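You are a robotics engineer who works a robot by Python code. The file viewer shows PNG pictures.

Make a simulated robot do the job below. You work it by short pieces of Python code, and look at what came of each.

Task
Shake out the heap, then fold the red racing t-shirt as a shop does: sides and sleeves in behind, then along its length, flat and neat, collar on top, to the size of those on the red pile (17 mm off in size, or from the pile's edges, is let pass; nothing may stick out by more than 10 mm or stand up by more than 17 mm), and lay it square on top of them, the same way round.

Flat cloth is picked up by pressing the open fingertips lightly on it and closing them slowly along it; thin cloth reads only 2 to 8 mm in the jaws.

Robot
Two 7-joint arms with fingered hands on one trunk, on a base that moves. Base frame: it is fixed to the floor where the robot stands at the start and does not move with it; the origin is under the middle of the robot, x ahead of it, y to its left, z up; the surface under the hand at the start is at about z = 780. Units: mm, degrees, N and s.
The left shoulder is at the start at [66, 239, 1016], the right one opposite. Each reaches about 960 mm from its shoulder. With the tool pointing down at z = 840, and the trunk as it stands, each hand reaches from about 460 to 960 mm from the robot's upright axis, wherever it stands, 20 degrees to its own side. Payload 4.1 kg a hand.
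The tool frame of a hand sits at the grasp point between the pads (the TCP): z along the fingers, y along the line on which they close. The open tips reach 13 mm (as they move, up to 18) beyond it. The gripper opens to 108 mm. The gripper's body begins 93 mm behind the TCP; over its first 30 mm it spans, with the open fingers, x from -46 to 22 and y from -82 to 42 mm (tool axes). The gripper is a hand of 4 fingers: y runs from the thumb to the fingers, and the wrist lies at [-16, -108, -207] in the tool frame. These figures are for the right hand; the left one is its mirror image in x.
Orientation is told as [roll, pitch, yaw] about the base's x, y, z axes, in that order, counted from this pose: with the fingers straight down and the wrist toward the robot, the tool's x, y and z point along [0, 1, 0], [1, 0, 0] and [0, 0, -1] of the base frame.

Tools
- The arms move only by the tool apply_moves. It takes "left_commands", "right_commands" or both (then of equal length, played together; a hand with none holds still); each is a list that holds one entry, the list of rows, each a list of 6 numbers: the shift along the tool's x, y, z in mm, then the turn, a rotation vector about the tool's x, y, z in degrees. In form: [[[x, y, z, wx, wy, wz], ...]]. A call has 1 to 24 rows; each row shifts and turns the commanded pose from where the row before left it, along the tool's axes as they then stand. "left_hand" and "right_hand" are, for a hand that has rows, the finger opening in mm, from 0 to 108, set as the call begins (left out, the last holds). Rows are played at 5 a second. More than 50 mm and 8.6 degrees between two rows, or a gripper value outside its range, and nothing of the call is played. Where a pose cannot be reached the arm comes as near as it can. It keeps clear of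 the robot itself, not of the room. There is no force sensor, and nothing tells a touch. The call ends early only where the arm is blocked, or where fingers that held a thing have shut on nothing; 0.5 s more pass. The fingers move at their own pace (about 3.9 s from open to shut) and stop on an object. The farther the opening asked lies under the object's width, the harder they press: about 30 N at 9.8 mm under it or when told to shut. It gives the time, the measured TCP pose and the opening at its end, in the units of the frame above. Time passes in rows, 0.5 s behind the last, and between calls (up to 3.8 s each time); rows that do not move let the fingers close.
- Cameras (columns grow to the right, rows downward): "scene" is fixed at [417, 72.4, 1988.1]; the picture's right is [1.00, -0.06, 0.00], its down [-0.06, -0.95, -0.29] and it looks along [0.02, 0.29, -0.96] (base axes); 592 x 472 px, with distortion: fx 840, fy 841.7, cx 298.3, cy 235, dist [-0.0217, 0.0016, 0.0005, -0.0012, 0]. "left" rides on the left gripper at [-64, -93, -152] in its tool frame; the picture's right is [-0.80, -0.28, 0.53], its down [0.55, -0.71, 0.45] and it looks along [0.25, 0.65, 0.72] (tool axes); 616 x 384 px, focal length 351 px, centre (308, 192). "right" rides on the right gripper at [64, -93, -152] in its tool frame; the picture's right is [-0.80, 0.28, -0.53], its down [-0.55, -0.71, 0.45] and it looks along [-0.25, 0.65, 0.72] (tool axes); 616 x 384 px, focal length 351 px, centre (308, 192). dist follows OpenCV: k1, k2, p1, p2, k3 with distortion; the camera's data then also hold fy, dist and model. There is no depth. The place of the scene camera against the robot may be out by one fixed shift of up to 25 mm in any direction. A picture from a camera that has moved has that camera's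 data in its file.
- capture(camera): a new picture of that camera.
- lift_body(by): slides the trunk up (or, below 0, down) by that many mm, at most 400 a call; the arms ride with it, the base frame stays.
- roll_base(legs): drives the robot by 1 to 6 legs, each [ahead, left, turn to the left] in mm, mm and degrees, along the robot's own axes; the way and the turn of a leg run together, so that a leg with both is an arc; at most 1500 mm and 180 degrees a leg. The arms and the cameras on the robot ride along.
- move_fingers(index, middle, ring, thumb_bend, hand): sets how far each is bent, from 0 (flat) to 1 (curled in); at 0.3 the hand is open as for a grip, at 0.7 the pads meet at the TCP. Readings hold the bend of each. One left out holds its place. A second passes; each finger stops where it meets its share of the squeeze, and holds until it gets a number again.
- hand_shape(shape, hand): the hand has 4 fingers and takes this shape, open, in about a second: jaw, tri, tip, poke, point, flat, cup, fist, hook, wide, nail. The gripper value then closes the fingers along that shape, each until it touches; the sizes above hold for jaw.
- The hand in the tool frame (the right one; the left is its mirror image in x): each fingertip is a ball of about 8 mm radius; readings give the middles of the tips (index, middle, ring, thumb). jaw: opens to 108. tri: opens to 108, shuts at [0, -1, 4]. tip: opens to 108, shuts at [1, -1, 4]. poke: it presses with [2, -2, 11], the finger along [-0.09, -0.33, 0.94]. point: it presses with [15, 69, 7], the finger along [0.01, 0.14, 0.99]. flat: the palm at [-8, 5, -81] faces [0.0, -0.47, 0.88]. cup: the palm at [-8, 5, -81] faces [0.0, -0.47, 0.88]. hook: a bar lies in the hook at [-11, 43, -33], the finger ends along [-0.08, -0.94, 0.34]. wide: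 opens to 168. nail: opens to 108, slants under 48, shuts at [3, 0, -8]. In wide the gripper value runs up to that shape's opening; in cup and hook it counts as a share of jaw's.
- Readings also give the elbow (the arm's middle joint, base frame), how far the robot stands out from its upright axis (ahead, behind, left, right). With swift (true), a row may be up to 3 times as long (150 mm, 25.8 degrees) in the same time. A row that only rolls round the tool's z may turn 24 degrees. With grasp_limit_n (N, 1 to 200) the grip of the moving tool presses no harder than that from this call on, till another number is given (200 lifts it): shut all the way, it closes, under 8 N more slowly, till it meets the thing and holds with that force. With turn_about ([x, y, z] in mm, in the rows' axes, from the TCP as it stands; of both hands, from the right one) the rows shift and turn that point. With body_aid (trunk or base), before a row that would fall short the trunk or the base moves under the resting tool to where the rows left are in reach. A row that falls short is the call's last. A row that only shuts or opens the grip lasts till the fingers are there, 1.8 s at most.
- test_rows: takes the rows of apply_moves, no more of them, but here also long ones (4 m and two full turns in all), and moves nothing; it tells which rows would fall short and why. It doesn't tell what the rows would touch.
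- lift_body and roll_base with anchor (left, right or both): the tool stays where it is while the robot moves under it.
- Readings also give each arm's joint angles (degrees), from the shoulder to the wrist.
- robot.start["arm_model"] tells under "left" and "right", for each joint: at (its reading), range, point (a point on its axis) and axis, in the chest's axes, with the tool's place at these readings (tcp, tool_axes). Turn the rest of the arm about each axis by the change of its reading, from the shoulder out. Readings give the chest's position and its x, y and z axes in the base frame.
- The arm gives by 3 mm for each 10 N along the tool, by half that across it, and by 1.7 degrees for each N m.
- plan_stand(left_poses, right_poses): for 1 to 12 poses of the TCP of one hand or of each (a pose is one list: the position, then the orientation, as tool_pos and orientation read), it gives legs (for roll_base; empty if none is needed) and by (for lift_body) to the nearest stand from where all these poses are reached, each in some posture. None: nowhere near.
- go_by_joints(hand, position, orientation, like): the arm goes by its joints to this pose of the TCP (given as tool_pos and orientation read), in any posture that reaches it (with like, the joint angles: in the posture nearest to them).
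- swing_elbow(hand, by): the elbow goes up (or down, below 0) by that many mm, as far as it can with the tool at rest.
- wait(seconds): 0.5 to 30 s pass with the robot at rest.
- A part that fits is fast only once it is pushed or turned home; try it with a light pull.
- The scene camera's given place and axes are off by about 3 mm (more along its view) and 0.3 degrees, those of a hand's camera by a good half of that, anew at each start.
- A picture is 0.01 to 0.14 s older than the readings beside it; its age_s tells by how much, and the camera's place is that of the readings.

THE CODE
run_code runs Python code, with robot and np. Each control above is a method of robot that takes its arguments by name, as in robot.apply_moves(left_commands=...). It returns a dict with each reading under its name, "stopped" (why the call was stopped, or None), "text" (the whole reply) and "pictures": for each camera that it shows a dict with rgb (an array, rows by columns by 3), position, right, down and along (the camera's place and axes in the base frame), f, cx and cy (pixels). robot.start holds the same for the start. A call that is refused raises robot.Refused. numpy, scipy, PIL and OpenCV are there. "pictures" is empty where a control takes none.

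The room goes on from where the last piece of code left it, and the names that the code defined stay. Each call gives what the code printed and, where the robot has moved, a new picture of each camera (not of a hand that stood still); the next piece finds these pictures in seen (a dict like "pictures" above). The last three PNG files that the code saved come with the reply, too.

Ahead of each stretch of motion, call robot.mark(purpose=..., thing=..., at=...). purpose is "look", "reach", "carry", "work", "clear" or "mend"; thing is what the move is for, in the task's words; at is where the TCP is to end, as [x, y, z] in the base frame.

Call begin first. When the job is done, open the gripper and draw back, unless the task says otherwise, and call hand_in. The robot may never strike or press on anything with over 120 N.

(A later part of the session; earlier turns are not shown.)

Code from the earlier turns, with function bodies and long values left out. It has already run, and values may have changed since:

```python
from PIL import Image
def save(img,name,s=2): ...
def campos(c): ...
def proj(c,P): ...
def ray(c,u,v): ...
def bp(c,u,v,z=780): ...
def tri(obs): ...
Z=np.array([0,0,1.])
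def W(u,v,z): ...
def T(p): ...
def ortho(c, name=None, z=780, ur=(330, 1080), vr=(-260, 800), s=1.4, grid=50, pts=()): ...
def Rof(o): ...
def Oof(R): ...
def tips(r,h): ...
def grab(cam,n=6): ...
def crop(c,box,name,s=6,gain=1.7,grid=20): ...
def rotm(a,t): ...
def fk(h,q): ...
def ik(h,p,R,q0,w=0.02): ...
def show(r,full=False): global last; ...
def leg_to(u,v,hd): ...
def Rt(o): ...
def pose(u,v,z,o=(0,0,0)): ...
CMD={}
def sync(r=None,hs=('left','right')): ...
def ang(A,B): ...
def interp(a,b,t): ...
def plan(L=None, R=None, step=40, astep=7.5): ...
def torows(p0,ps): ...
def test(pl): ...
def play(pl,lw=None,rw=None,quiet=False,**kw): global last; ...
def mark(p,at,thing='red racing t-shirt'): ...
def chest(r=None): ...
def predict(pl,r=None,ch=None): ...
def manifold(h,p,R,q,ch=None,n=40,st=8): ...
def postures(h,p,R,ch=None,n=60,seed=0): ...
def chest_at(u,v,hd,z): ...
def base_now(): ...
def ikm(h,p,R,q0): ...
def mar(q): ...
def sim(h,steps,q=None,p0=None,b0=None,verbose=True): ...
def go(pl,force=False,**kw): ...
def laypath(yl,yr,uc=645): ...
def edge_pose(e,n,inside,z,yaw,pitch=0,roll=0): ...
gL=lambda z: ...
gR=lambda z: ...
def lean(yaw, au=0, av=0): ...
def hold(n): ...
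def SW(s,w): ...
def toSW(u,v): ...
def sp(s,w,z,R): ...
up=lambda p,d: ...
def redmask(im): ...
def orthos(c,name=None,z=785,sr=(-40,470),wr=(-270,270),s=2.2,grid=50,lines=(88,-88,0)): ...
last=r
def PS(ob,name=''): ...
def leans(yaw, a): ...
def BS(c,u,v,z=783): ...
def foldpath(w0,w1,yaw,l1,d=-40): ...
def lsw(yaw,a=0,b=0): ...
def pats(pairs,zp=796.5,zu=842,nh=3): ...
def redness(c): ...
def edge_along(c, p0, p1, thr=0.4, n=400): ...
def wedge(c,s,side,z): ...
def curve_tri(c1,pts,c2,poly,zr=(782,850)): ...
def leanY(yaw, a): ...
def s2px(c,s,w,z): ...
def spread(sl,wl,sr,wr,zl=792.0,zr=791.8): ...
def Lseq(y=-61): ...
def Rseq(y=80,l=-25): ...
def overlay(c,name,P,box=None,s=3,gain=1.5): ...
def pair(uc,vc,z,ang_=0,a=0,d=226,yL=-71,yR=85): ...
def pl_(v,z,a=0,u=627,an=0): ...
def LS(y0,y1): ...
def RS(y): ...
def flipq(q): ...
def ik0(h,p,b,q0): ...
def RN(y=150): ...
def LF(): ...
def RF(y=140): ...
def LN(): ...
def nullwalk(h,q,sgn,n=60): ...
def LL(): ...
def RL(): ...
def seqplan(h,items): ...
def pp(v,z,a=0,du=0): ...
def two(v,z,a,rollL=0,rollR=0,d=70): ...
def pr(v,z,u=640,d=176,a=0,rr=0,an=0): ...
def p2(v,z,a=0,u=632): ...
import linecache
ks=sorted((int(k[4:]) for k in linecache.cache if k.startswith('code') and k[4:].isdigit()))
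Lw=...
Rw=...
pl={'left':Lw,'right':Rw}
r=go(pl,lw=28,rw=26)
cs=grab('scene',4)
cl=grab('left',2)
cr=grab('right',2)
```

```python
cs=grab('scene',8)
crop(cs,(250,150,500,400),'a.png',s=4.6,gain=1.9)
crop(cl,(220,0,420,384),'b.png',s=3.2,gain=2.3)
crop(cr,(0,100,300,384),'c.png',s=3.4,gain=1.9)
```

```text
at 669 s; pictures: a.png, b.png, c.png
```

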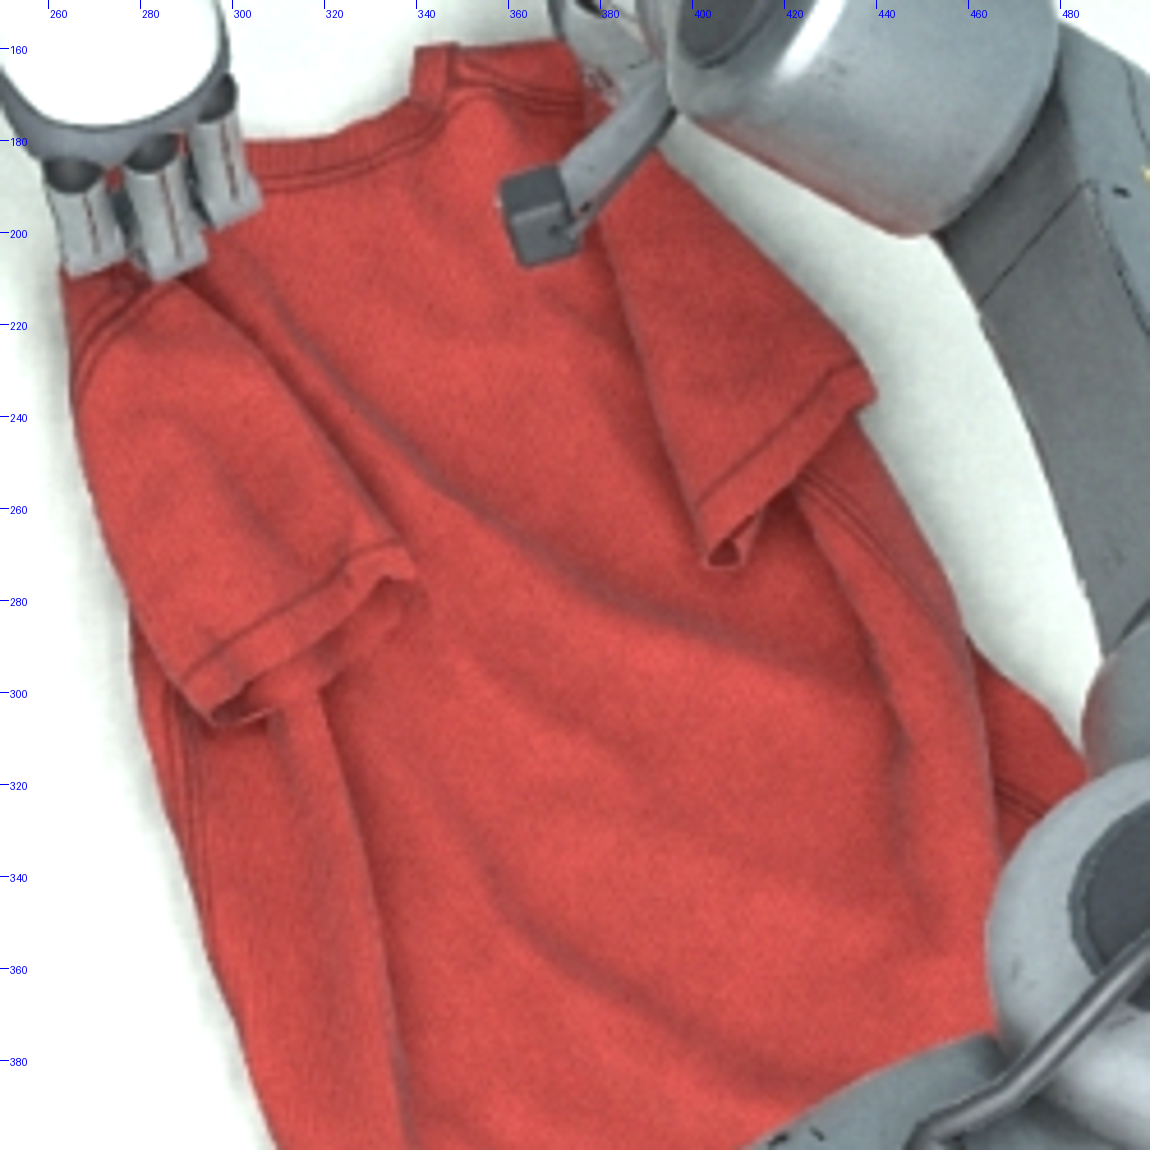

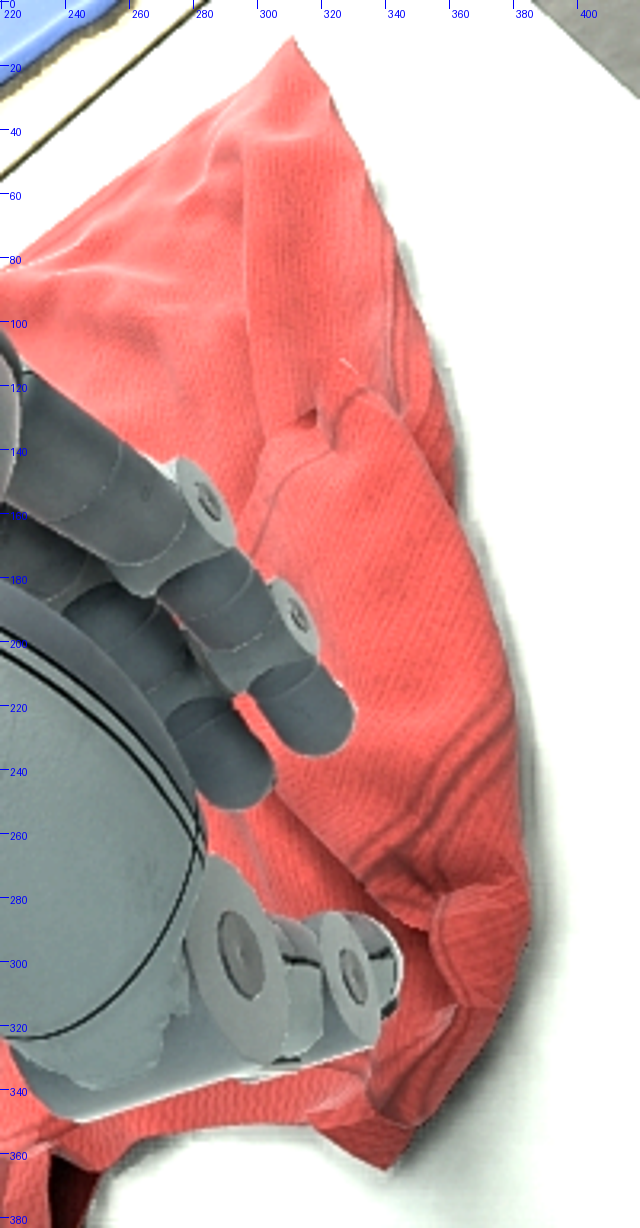

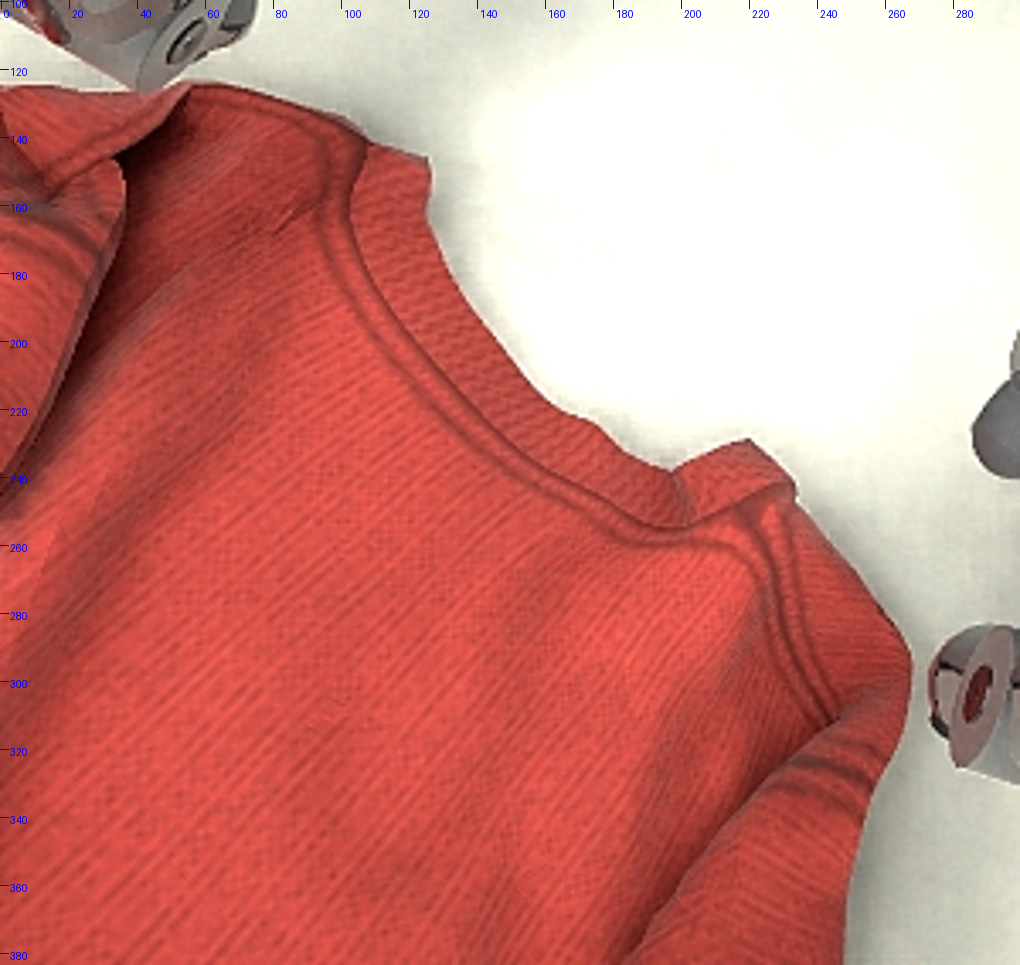

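```python
for nm,p in [('n inner',(339,274)),('n outer',(296,305)),('n shoulder',(283,210)),('f inner',(406,271)),('f outer',(439,236)),('f sh',(380,195)),('collar far',(343,160))]:
    print(nm,T(bp(cs,*p,795)).round(0))
X=PS([(cs,297,304),(cl,326,112)],'near outer')
print(T(bp(cl,311,11,783)).round(0))
GL=pose(560,186,797,lean(-78));GR=pose(697,152,797,lean(95))
_=sim('left',[(up(GL,50),None),(GL,None),(pose(520,215,880,lean(-80)),None),(pose(450,225,860,lean(-85,-10)),None),(pose(415,220,815,lean(-90,-15)),None)])
_=sim('right',[(up(GR,50),None),(GR,None),(pose(740,200,880,lean(95)),None),(pose(800,220,860,lean(100,5)),None),(pose(845,215,815,lean(105,10)),None)])
```

```text
n inner [584. 153. 795.]
n outer [507. 138. 795.]
n shoulder [552. 277. 795.]
f inner [675. 114. 795.]
f outer [745. 141. 795.]
f sh [695. 236. 795.]
collar far [669. 311. 795.]
near outer [ 234.9 -134.3] [505.7 134.7 813.7] [[-1.2, 0.7], [-1.8, 1.2]]
[466. -97. 783.]
  l [560. 186. 847.] q [  87.   36. -124.  110.   39.   -6.   37.] el [ 441.  522. 1283.] vmax 542 marg 11 err 0.0
  l [560. 186. 797.] q [  81.   33. -123.  104.   37.   -6.   35.] el [ 439.  518. 1236.] vmax 518 marg 24 err 0.0
  l [520. 215. 880.] q [  90.   43. -125.  120.   36.   -7.   36.] el [ 416.  558. 1314.] vmax 558 marg 22 err 0.0
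  l [450. 225. 860.] q [  73.   52. -118.  130.   14.  -22.   32.] el [ 355.  619. 1237.] vmax 619 marg 14 err 0.0
  l [415. 220. 815.] q [  63.   50. -118.  129.    2.  -26.   28.] el [ 332.  623. 1179.] vmax 623 marg 15 err 0.0
  r [697. 152. 847.] q [  72.   46. -104.   78.  -43.   27.  110.] el [ 600. -216. 1221.] vmax -142 marg 38 err 0.0
  r [697. 152. 797.] q [  67.   42. -103.   72.  -42.   27.  105.] el [ 593. -207. 1179.] vmax -207 marg 44 err 0.0
  r [740. 200. 880.] q [  76.   39. -103.   67.  -39.   34.  110.] el [ 610. -166. 1227.] vmax -166 marg 44 err 0.0
  r [800. 220. 860.] q [  72.   22. -101.   29.  -26.   59.   92.] el [ 594.  -69. 1167.] vmax -69 marg 27 err 0.0
  r [845. 215. 815.] q [  73.   14. -147.   15.   26.   66.   76.] el [ 577.  -37. 1139.] vmax -37 marg 0 err 47.3
at 669 s; pictures: none, as the robot has not moved
```

```python
_=sim('right',[(up(GR,50),None),(pose(740,200,880,lean(85)),None),(pose(800,220,860,lean(75,-8)),None),(pose(845,215,815,lean(68,-12)),None)])
GL=pose(556,184,802,lean(-76));GR=pose(699,154,800,lean(96))
mark('mend',up(GL,48))
pl=plan(L=[pose(545,240,868,lean(-82)),up(GL,48)],R=[pose(698,215,868,lean(93)),up(GR,48)],step=[30,22])
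r=go(pl,lw=26,rw=26)
cs=grab('scene',4);cl=grab('left',2);cr=grab('right',2)
overlay(cl,'a.png',tips(last,'left')-Z*50,box=(200,60,500,384),s=3.6,gain=2.1)
overlay(cr,'b.png',tips(last,'right')-Z*50,box=(0,100,420,384),s=3,gain=1.9)
```

```text
r [697. 152. 847.] q [  72.   46. -104.   78.  -43.   27.  110.] el [ 600. -216. 1221.] vmax -142 marg 38 err 0.0
  r [740. 200. 880.] q [  79.   41. -108.   72.  -40.   25.  122.] el [ 611. -170. 1246.] vmax -170 marg 39 err 0.0
  r [800. 220. 860.] q [  80.   35. -113.   64.  -41.   14.  128.] el [ 613. -134. 1237.] vmax -134 marg 34 err 0.0
  r [845. 215. 815.] q [  73.   30. -110.   52.  -39.   10.  126.] el [ 603. -118. 1186.] vmax -118 marg 37 err 0.0
t=671.2 stopped=None
 left: uvz=[556.3 184.5 850.4] rpy_t=[  0.1   0.1 -76. ] w=25.6 q=[84.7, 37.6, -119.7, 113.1, 37.5, -11.7, 37.4] el=[ 435.  538. 1272.]
 right: uvz=[697.6 153.  848.5] rpy_t=[-0.2 -0.2 95.8] w=25.9 q=[72.8, 46.8, -104.4, 79.8, -42.9, 26.4, 109.5] el=[ 601. -219. 1225.]
 base uv=[84. 77.] hd=15.1 chest z=1268.0
 err {'left': [0.3, 0.5, 0.4], 'right': [-1.4, -1.0, 0.5]}
at 671 s; pictures: scene, right, left, a.png, b.png
```

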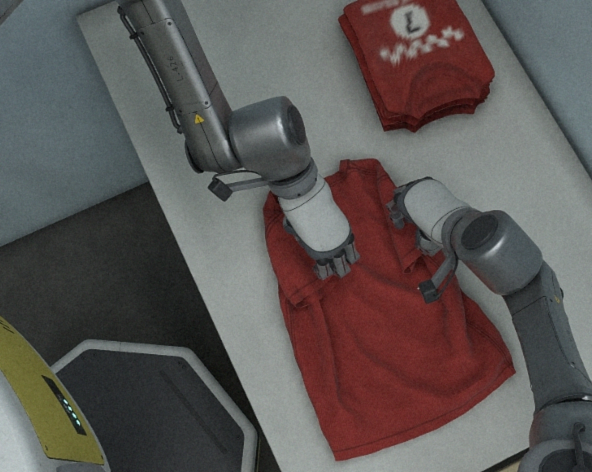

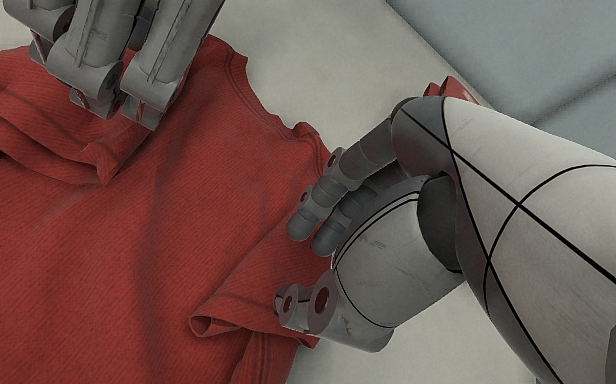

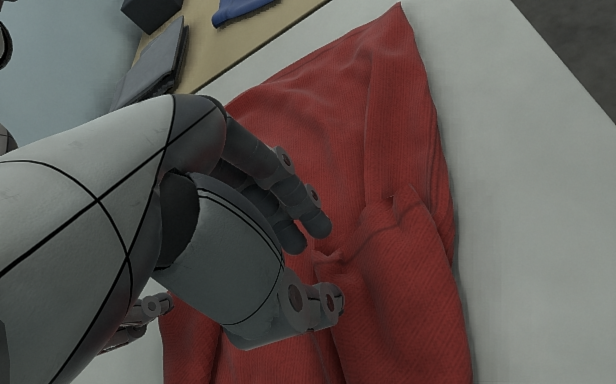

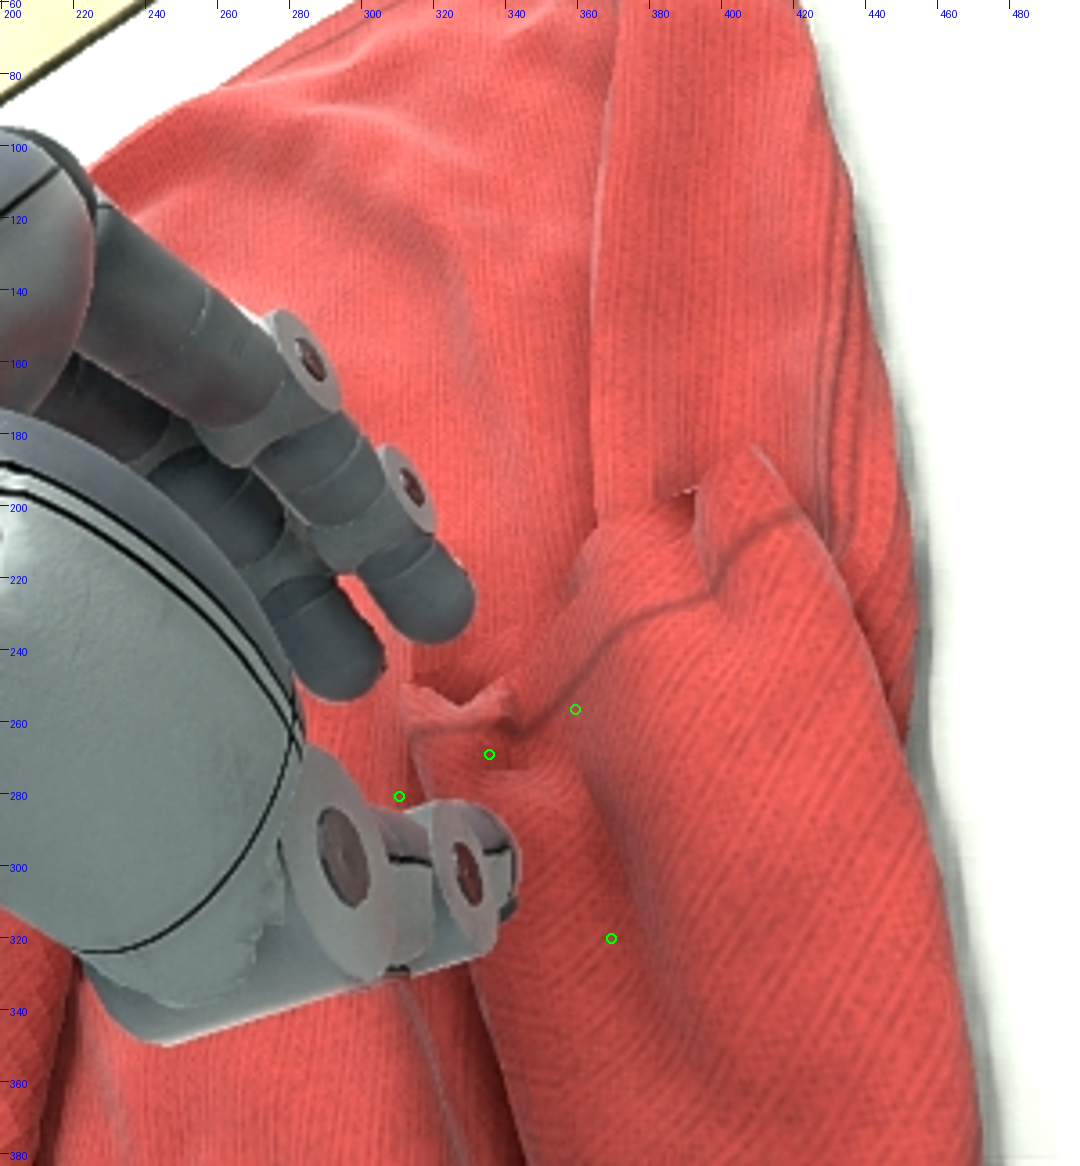

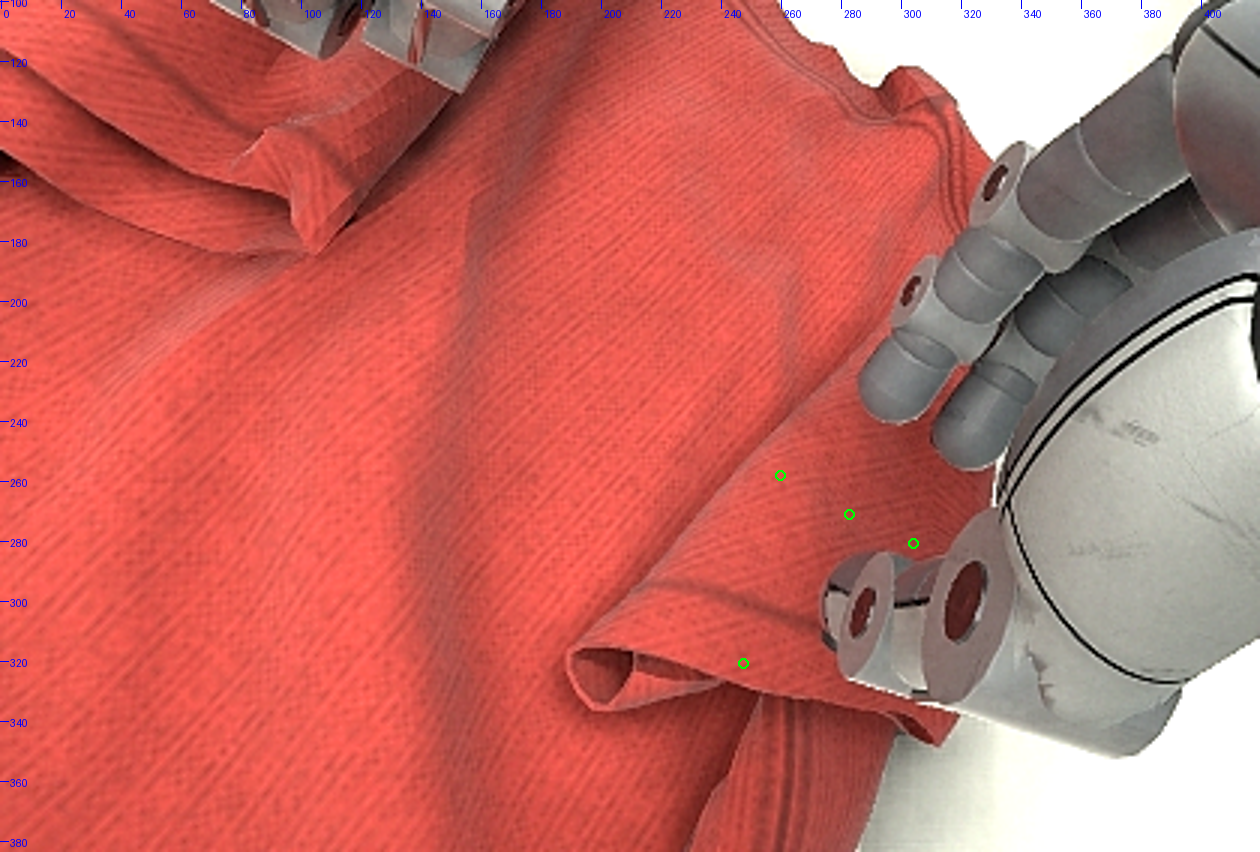

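```python
crop(cs,(280,230,460,330),'a.png',s=6.5,gain=1.9)
PS([(cs,406,271),(cr,190,320)],'far inner')
PS([(cs,439,236),(cr,312,347)],'far outer')
PS([(cl,311,250),(cr,104,183)],'near inner')
PS([(cl,408,184),(cs,297,304)],'near outer')
PS([(cl,341,249),(cr,77,155)],'near bump')
ortho(cs,'o.png',783,(380,1000),(-250,600),1.3,50)
```

```text
far inner [225.   31.7] [670.1 110.4 813. ] [[-0.4, 0.8], [2.8, -0.2]]
far outer [259.6 101.3] [742.4 138.8 803.8] [[0.3, 0.1], [-0.2, -0.7]]
near inner [255.5 -54.3] [587.1 148.3 799.1] [[-0.4, 0.5], [-0.9, -0.0]]
near outer [ 234.9 -133.8] [506.1 134.7 813.5] [[-2.3, 1.0], [-0.9, 0.6]]
near bump [259.1 -77. ] [564.8 153.9 796.1] [[-0.5, 0.7], [-1.3, -0.1]]
at 671 s; pictures: a.png, o.png
```

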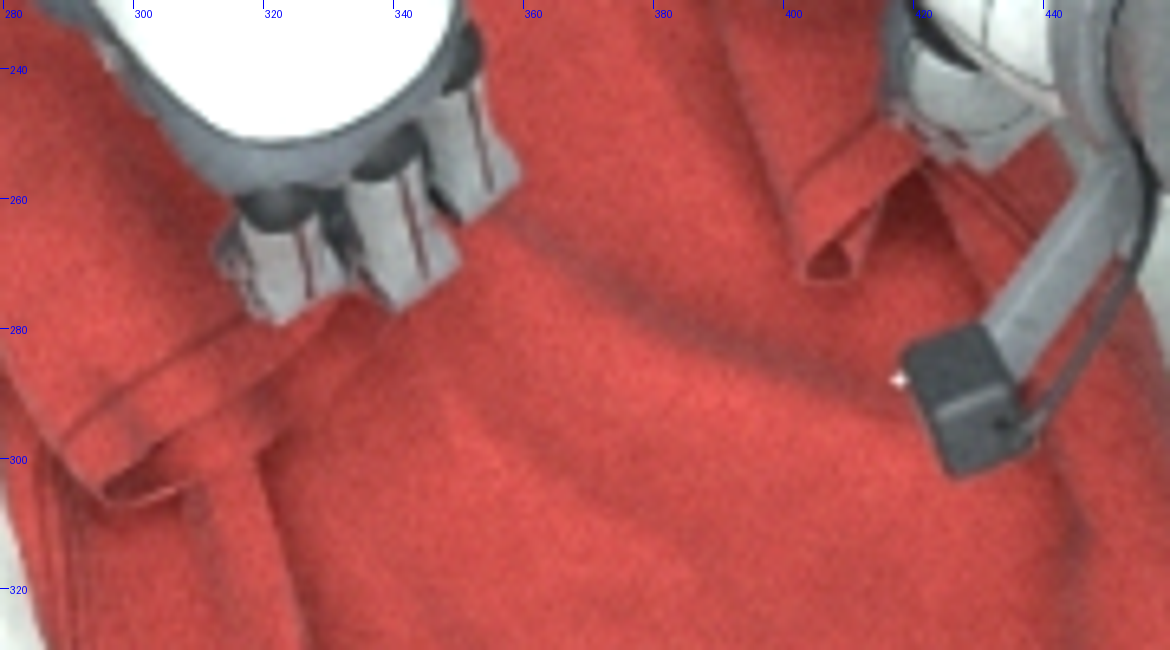

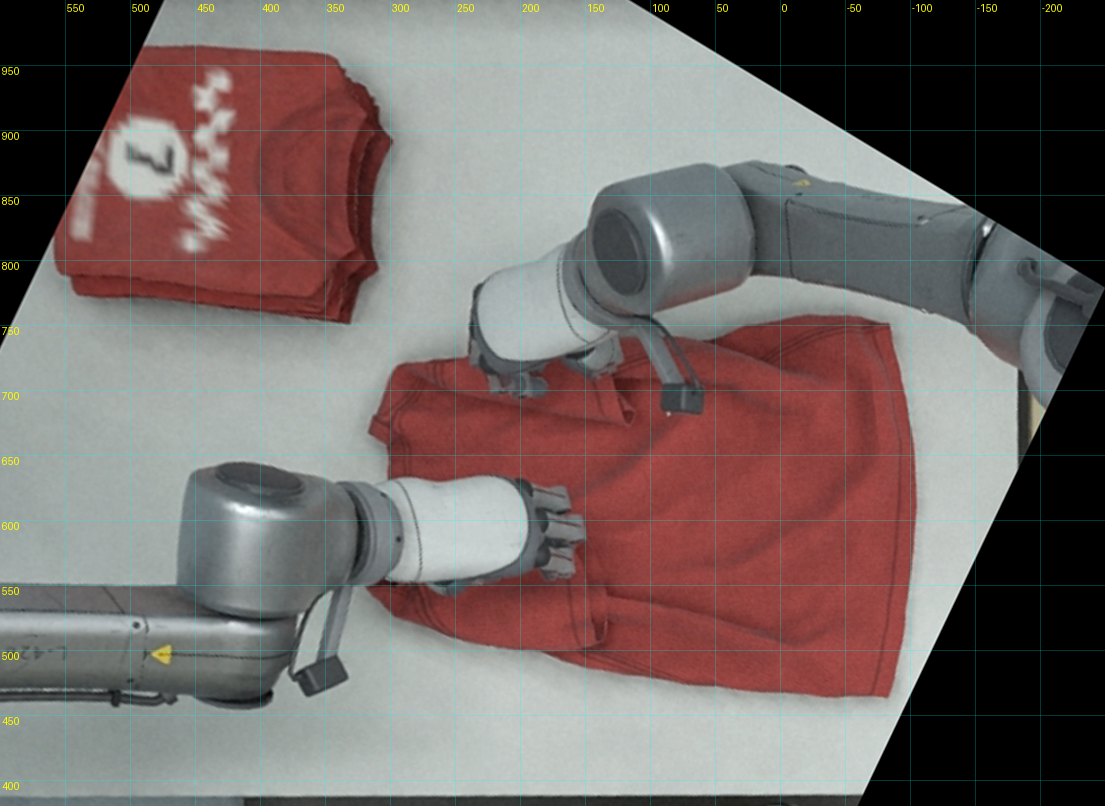

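```python
GL=pose(553,183,798.5,lean(-76));GR=pose(699,156,802,lean(96))
mark('mend',GL)
go(plan(L=[up(GL,14),GL],R=[up(GR,14),GR],step=[18,5]),quiet=True)
play(hold(7),lw=0,rw=0,quiet=True)
L1=pose(548,190,830,lean(-76));R1=pose(704,163,834,lean(95))
L2=pose(530,208,866,lean(-78,-3));R2=pose(722,188,870,lean(90))
r=go(plan(L=[L1,L2],R=[R1,R2],step=[11,15]))
cs=grab('scene',4);cl=grab('left',2);cr=grab('right',2)
crop(cl,(150,60,520,384),'a.png',s=3,gain=2.1)
crop(cr,(0,60,460,384),'b.png',s=2.7,gain=1.9)
```

```text
t=679.8 stopped=None
 left: uvz=[529.8 208.5 866.2] rpy_t=[  2.8  -0.5 -77.9] w=0.0 q=[82.7, 44.2, -118.4, 120.2, 32.2, -15.0, 35.2] el=[ 408.  575. 1273.]
 right: uvz=[720.7 188.1 869.7] rpy_t=[ 0.1 -0.2 90. ] w=0.0 q=[77.2, 43.1, -106.6, 76.3, -41.0, 24.8, 116.7] el=[ 609. -187. 1242.]
 base uv=[84. 77.] hd=15.1 chest z=1268.0
 err {'left': [-0.2, 0.5, 0.2], 'right': [-1.3, 0.1, -0.3]}
at 680 s; pictures: scene, right, left, a.png, b.png
```

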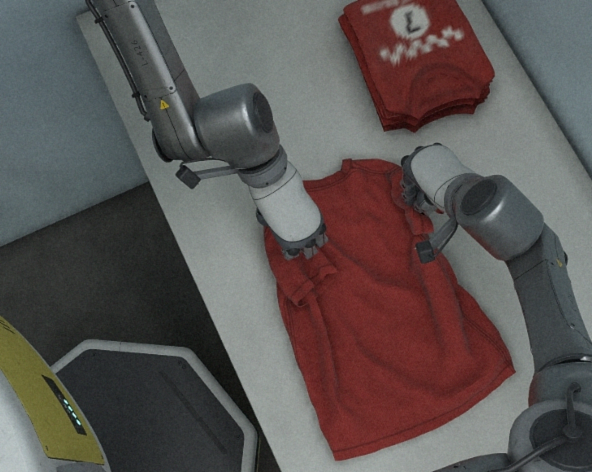

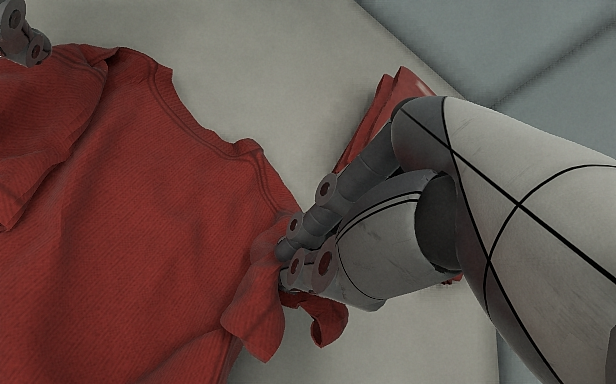

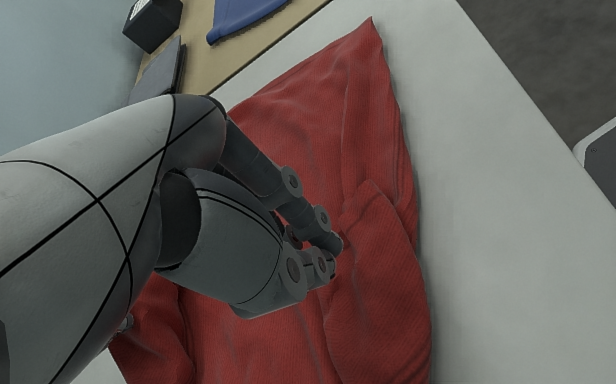

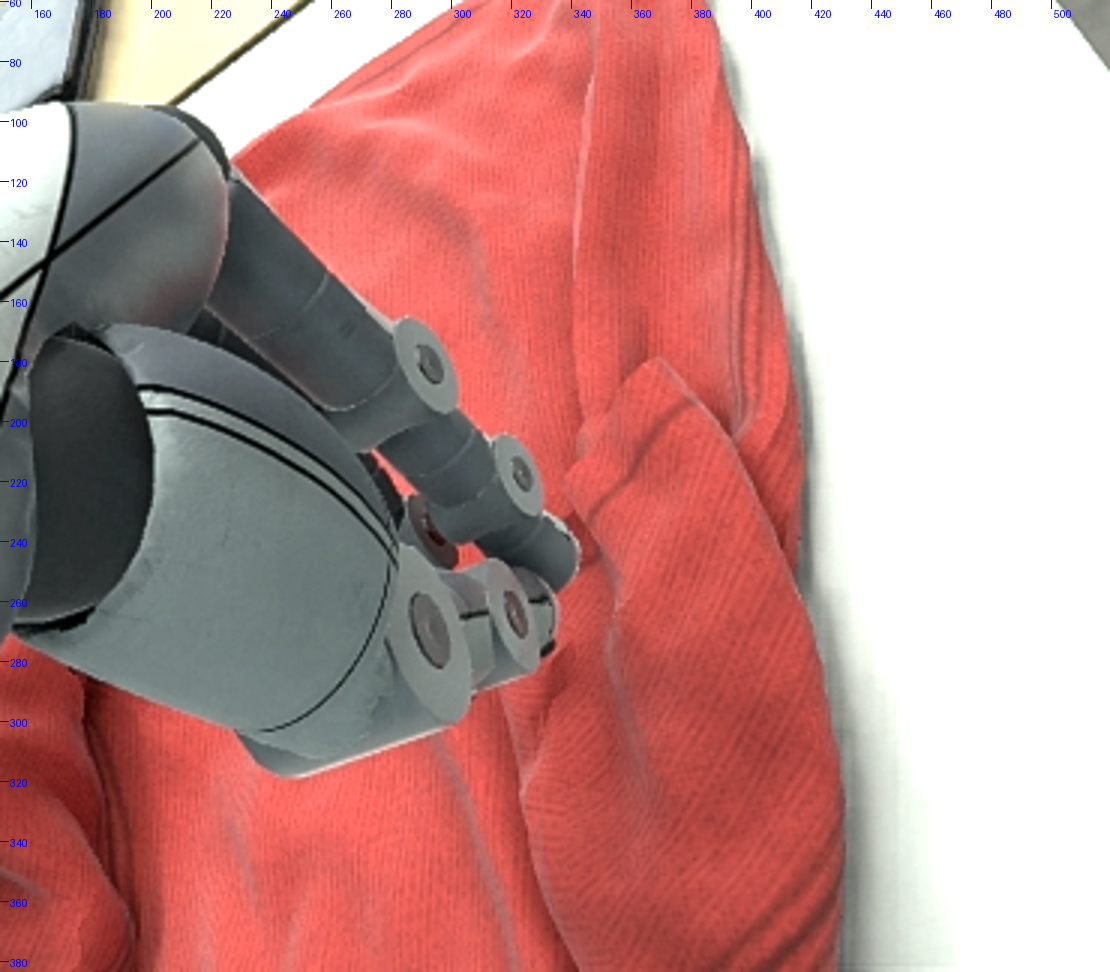

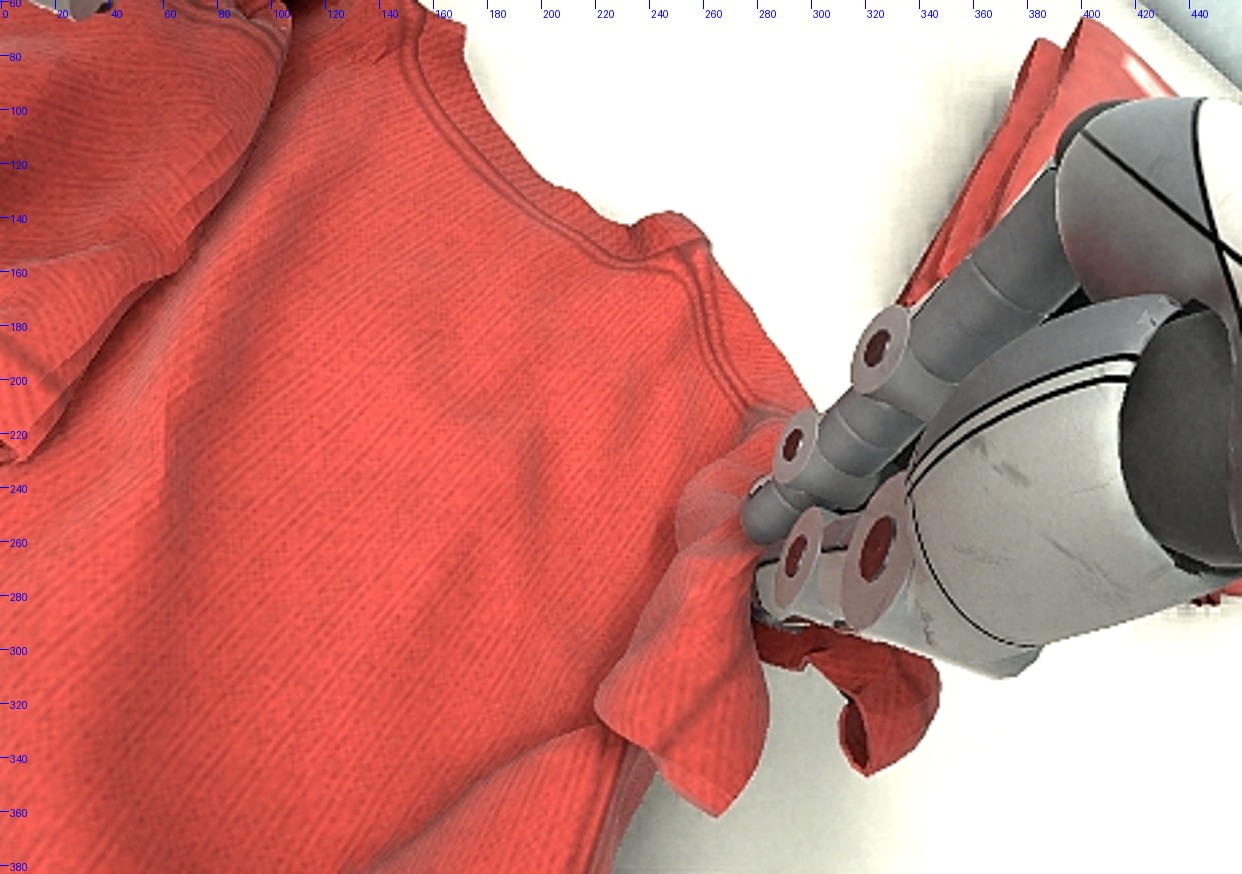

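```python
GL=pose(531,180,797,lean(-80))
mark('mend',GL)
go(plan(L=[pose(530,196,862,lean(-79)),up(GL,58),up(GL,40),up(GL,14),GL],step=[4,6,9,13,5]),lw=30,quiet=True)
play(hold(8),lw=0,quiet=True)
L1=pose(528,188,830,lean(-80));L2=pose(518,206,866,lean(-80,-3))
r=go(plan(L=[L1,L2],step=[11,15]))
cs=grab('scene',4);cl=grab('left',2);cr=grab('right',2)
crop(cl,(150,60,520,384),'a.png',s=3,gain=2.1)
crop(cr,(0,0,460,384),'b.png',s=2.4,gain=1.9)
```

```text
t=689.3 stopped=None
 left: uvz=[517.9 206.9 866.7] rpy_t=[  2.9  -0.6 -79.8] w=0.0 q=[82.4, 44.7, -118.5, 121.7, 31.9, -15.3, 33.6] el=[ 406.  578. 1272.]
 right: uvz=[721.3 187.6 869.8] rpy_t=[ 0.1 -0.2 90.1] w=0.0 q=[77.1, 43.2, -106.5, 76.2, -41.0, 24.9, 116.6] el=[ 610. -187. 1242.]
 base uv=[84. 77.] hd=15.1 chest z=1268.0
 err {'left': [-0.1, 0.9, 0.7]}
at 689 s; pictures: scene, left, a.png, b.png
```

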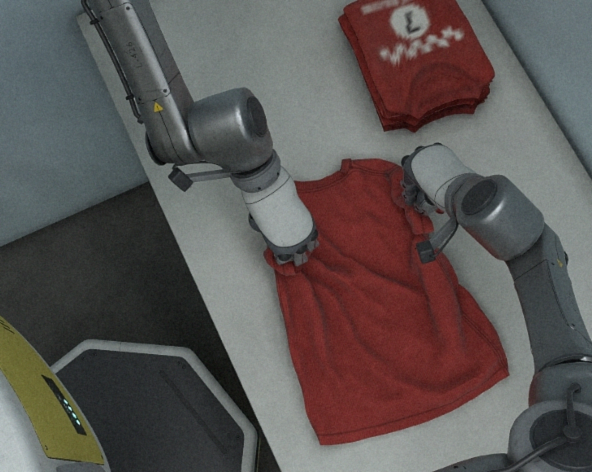

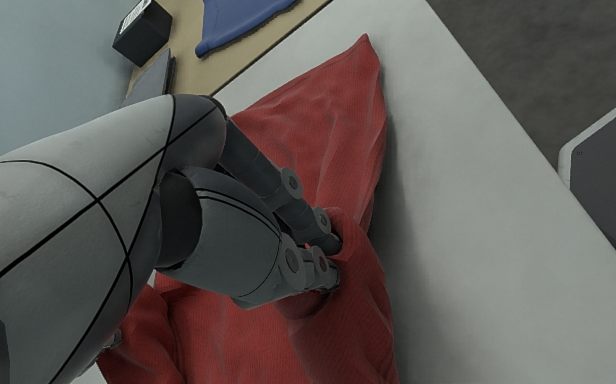

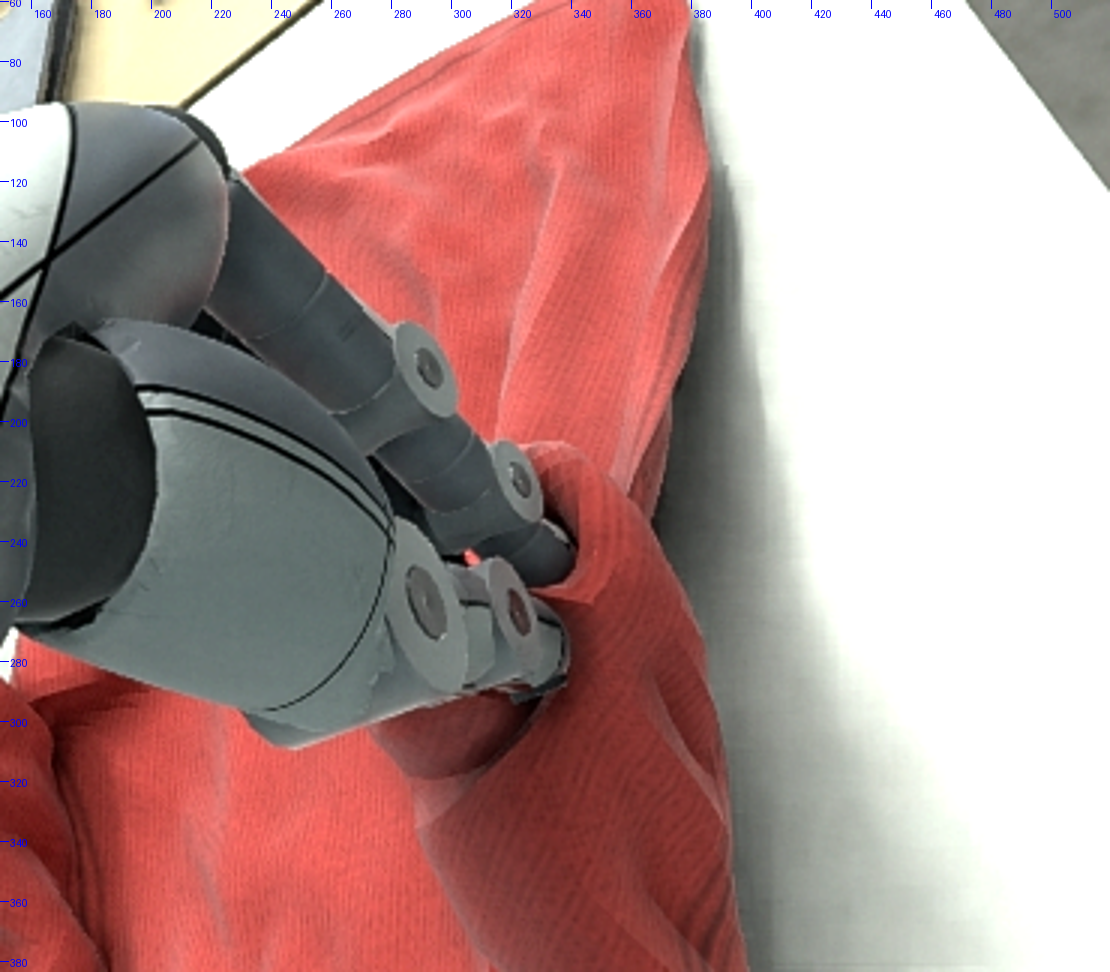

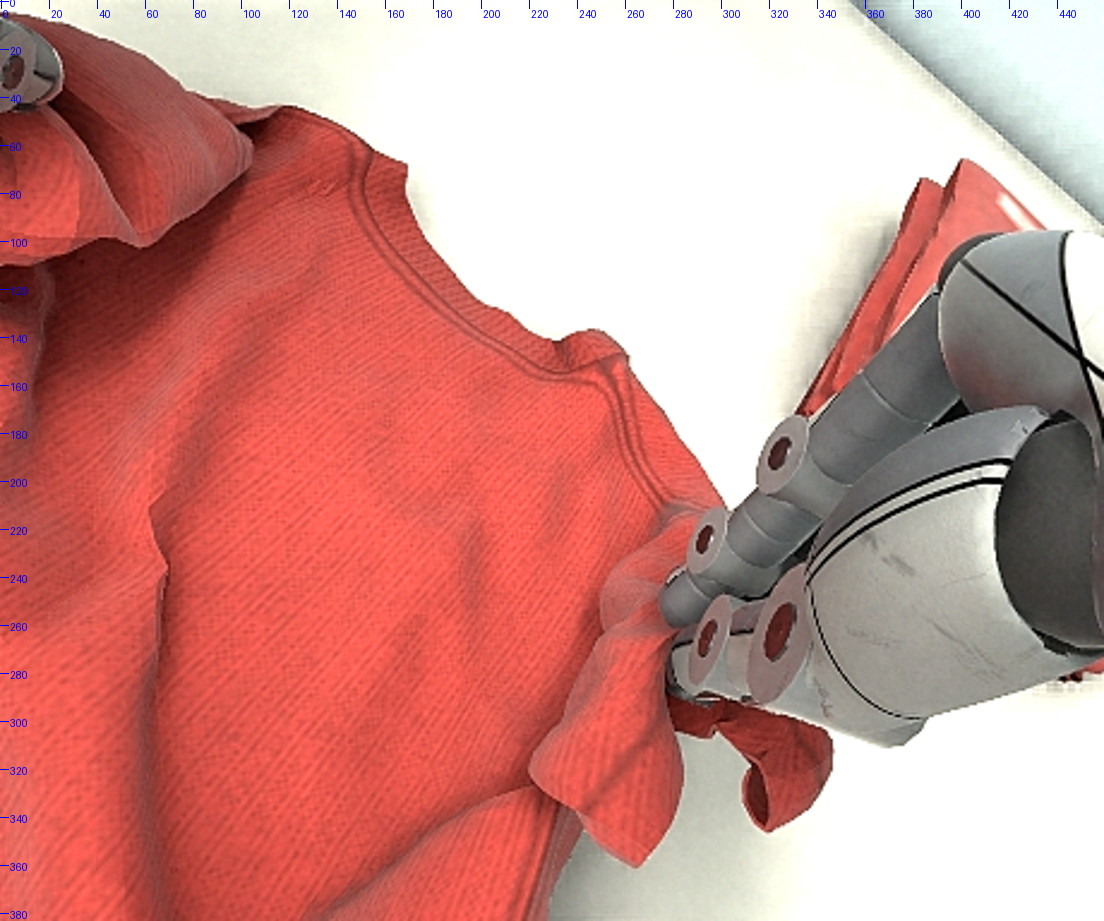

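```python
Lw=[pose(500,200,862,lean(-80,-6)),pose(482,190,842,lean(-82,-9)),pose(470,184,826,lean(-83,-12))]
Rw=[pose(762,205,876,lean(84,-2)),pose(800,210,856,lean(78,-3)),pose(822,208,830,lean(76,-3))]
pl=plan(L=Lw,R=Rw,step=16);predict(pl)
mark('mend',Lw[-1])
r=go(pl)
cs=grab('scene',4);cl=grab('left',2);cr=grab('right',2)
ortho(cs,'o.png',783,(380,1000),(-200,450),1.6,50)
crop(cl,(100,0,520,384),'a.png',s=2.6,gain=2.1)
crop(cr,(0,0,460,384),'b.png',s=2.4,gain=1.9)
```

```text
left q [  66.   44. -112.  125.   12.  -28.   33.] elbow [ 372.  594. 1174.] vmax 594.0 zmin 1174.0 err 0.0
right q [  73.   32. -105.   52.  -35.   25.  117.] elbow [ 609. -129. 1188.] vmax -129.0 zmin 1188.0 err 0.0
t=691.9 stopped=None
 left: uvz=[470.3 185.5 825.9] rpy_t=[ 11.8  -1.3 -83.3] w=0.0 q=[65.6, 44.3, -112.0, 125.4, 12.2, -29.0, 32.0] el=[ 369.  595. 1174.]
 right: uvz=[820.8 208.2 829.5] rpy_t=[-3.  -1.  76.1] w=0.0 q=[73.0, 33.0, -105.6, 53.6, -35.2, 23.6, 116.8] el=[ 606. -133. 1192.]
 base uv=[84. 77.] hd=15.1 chest z=1268.0
 err {'left': [0.3, 1.5, -0.1], 'right': [-1.2, 0.2, -0.5]}
at 692 s; pictures: scene, right, left, o.png, a.png, b.png
```

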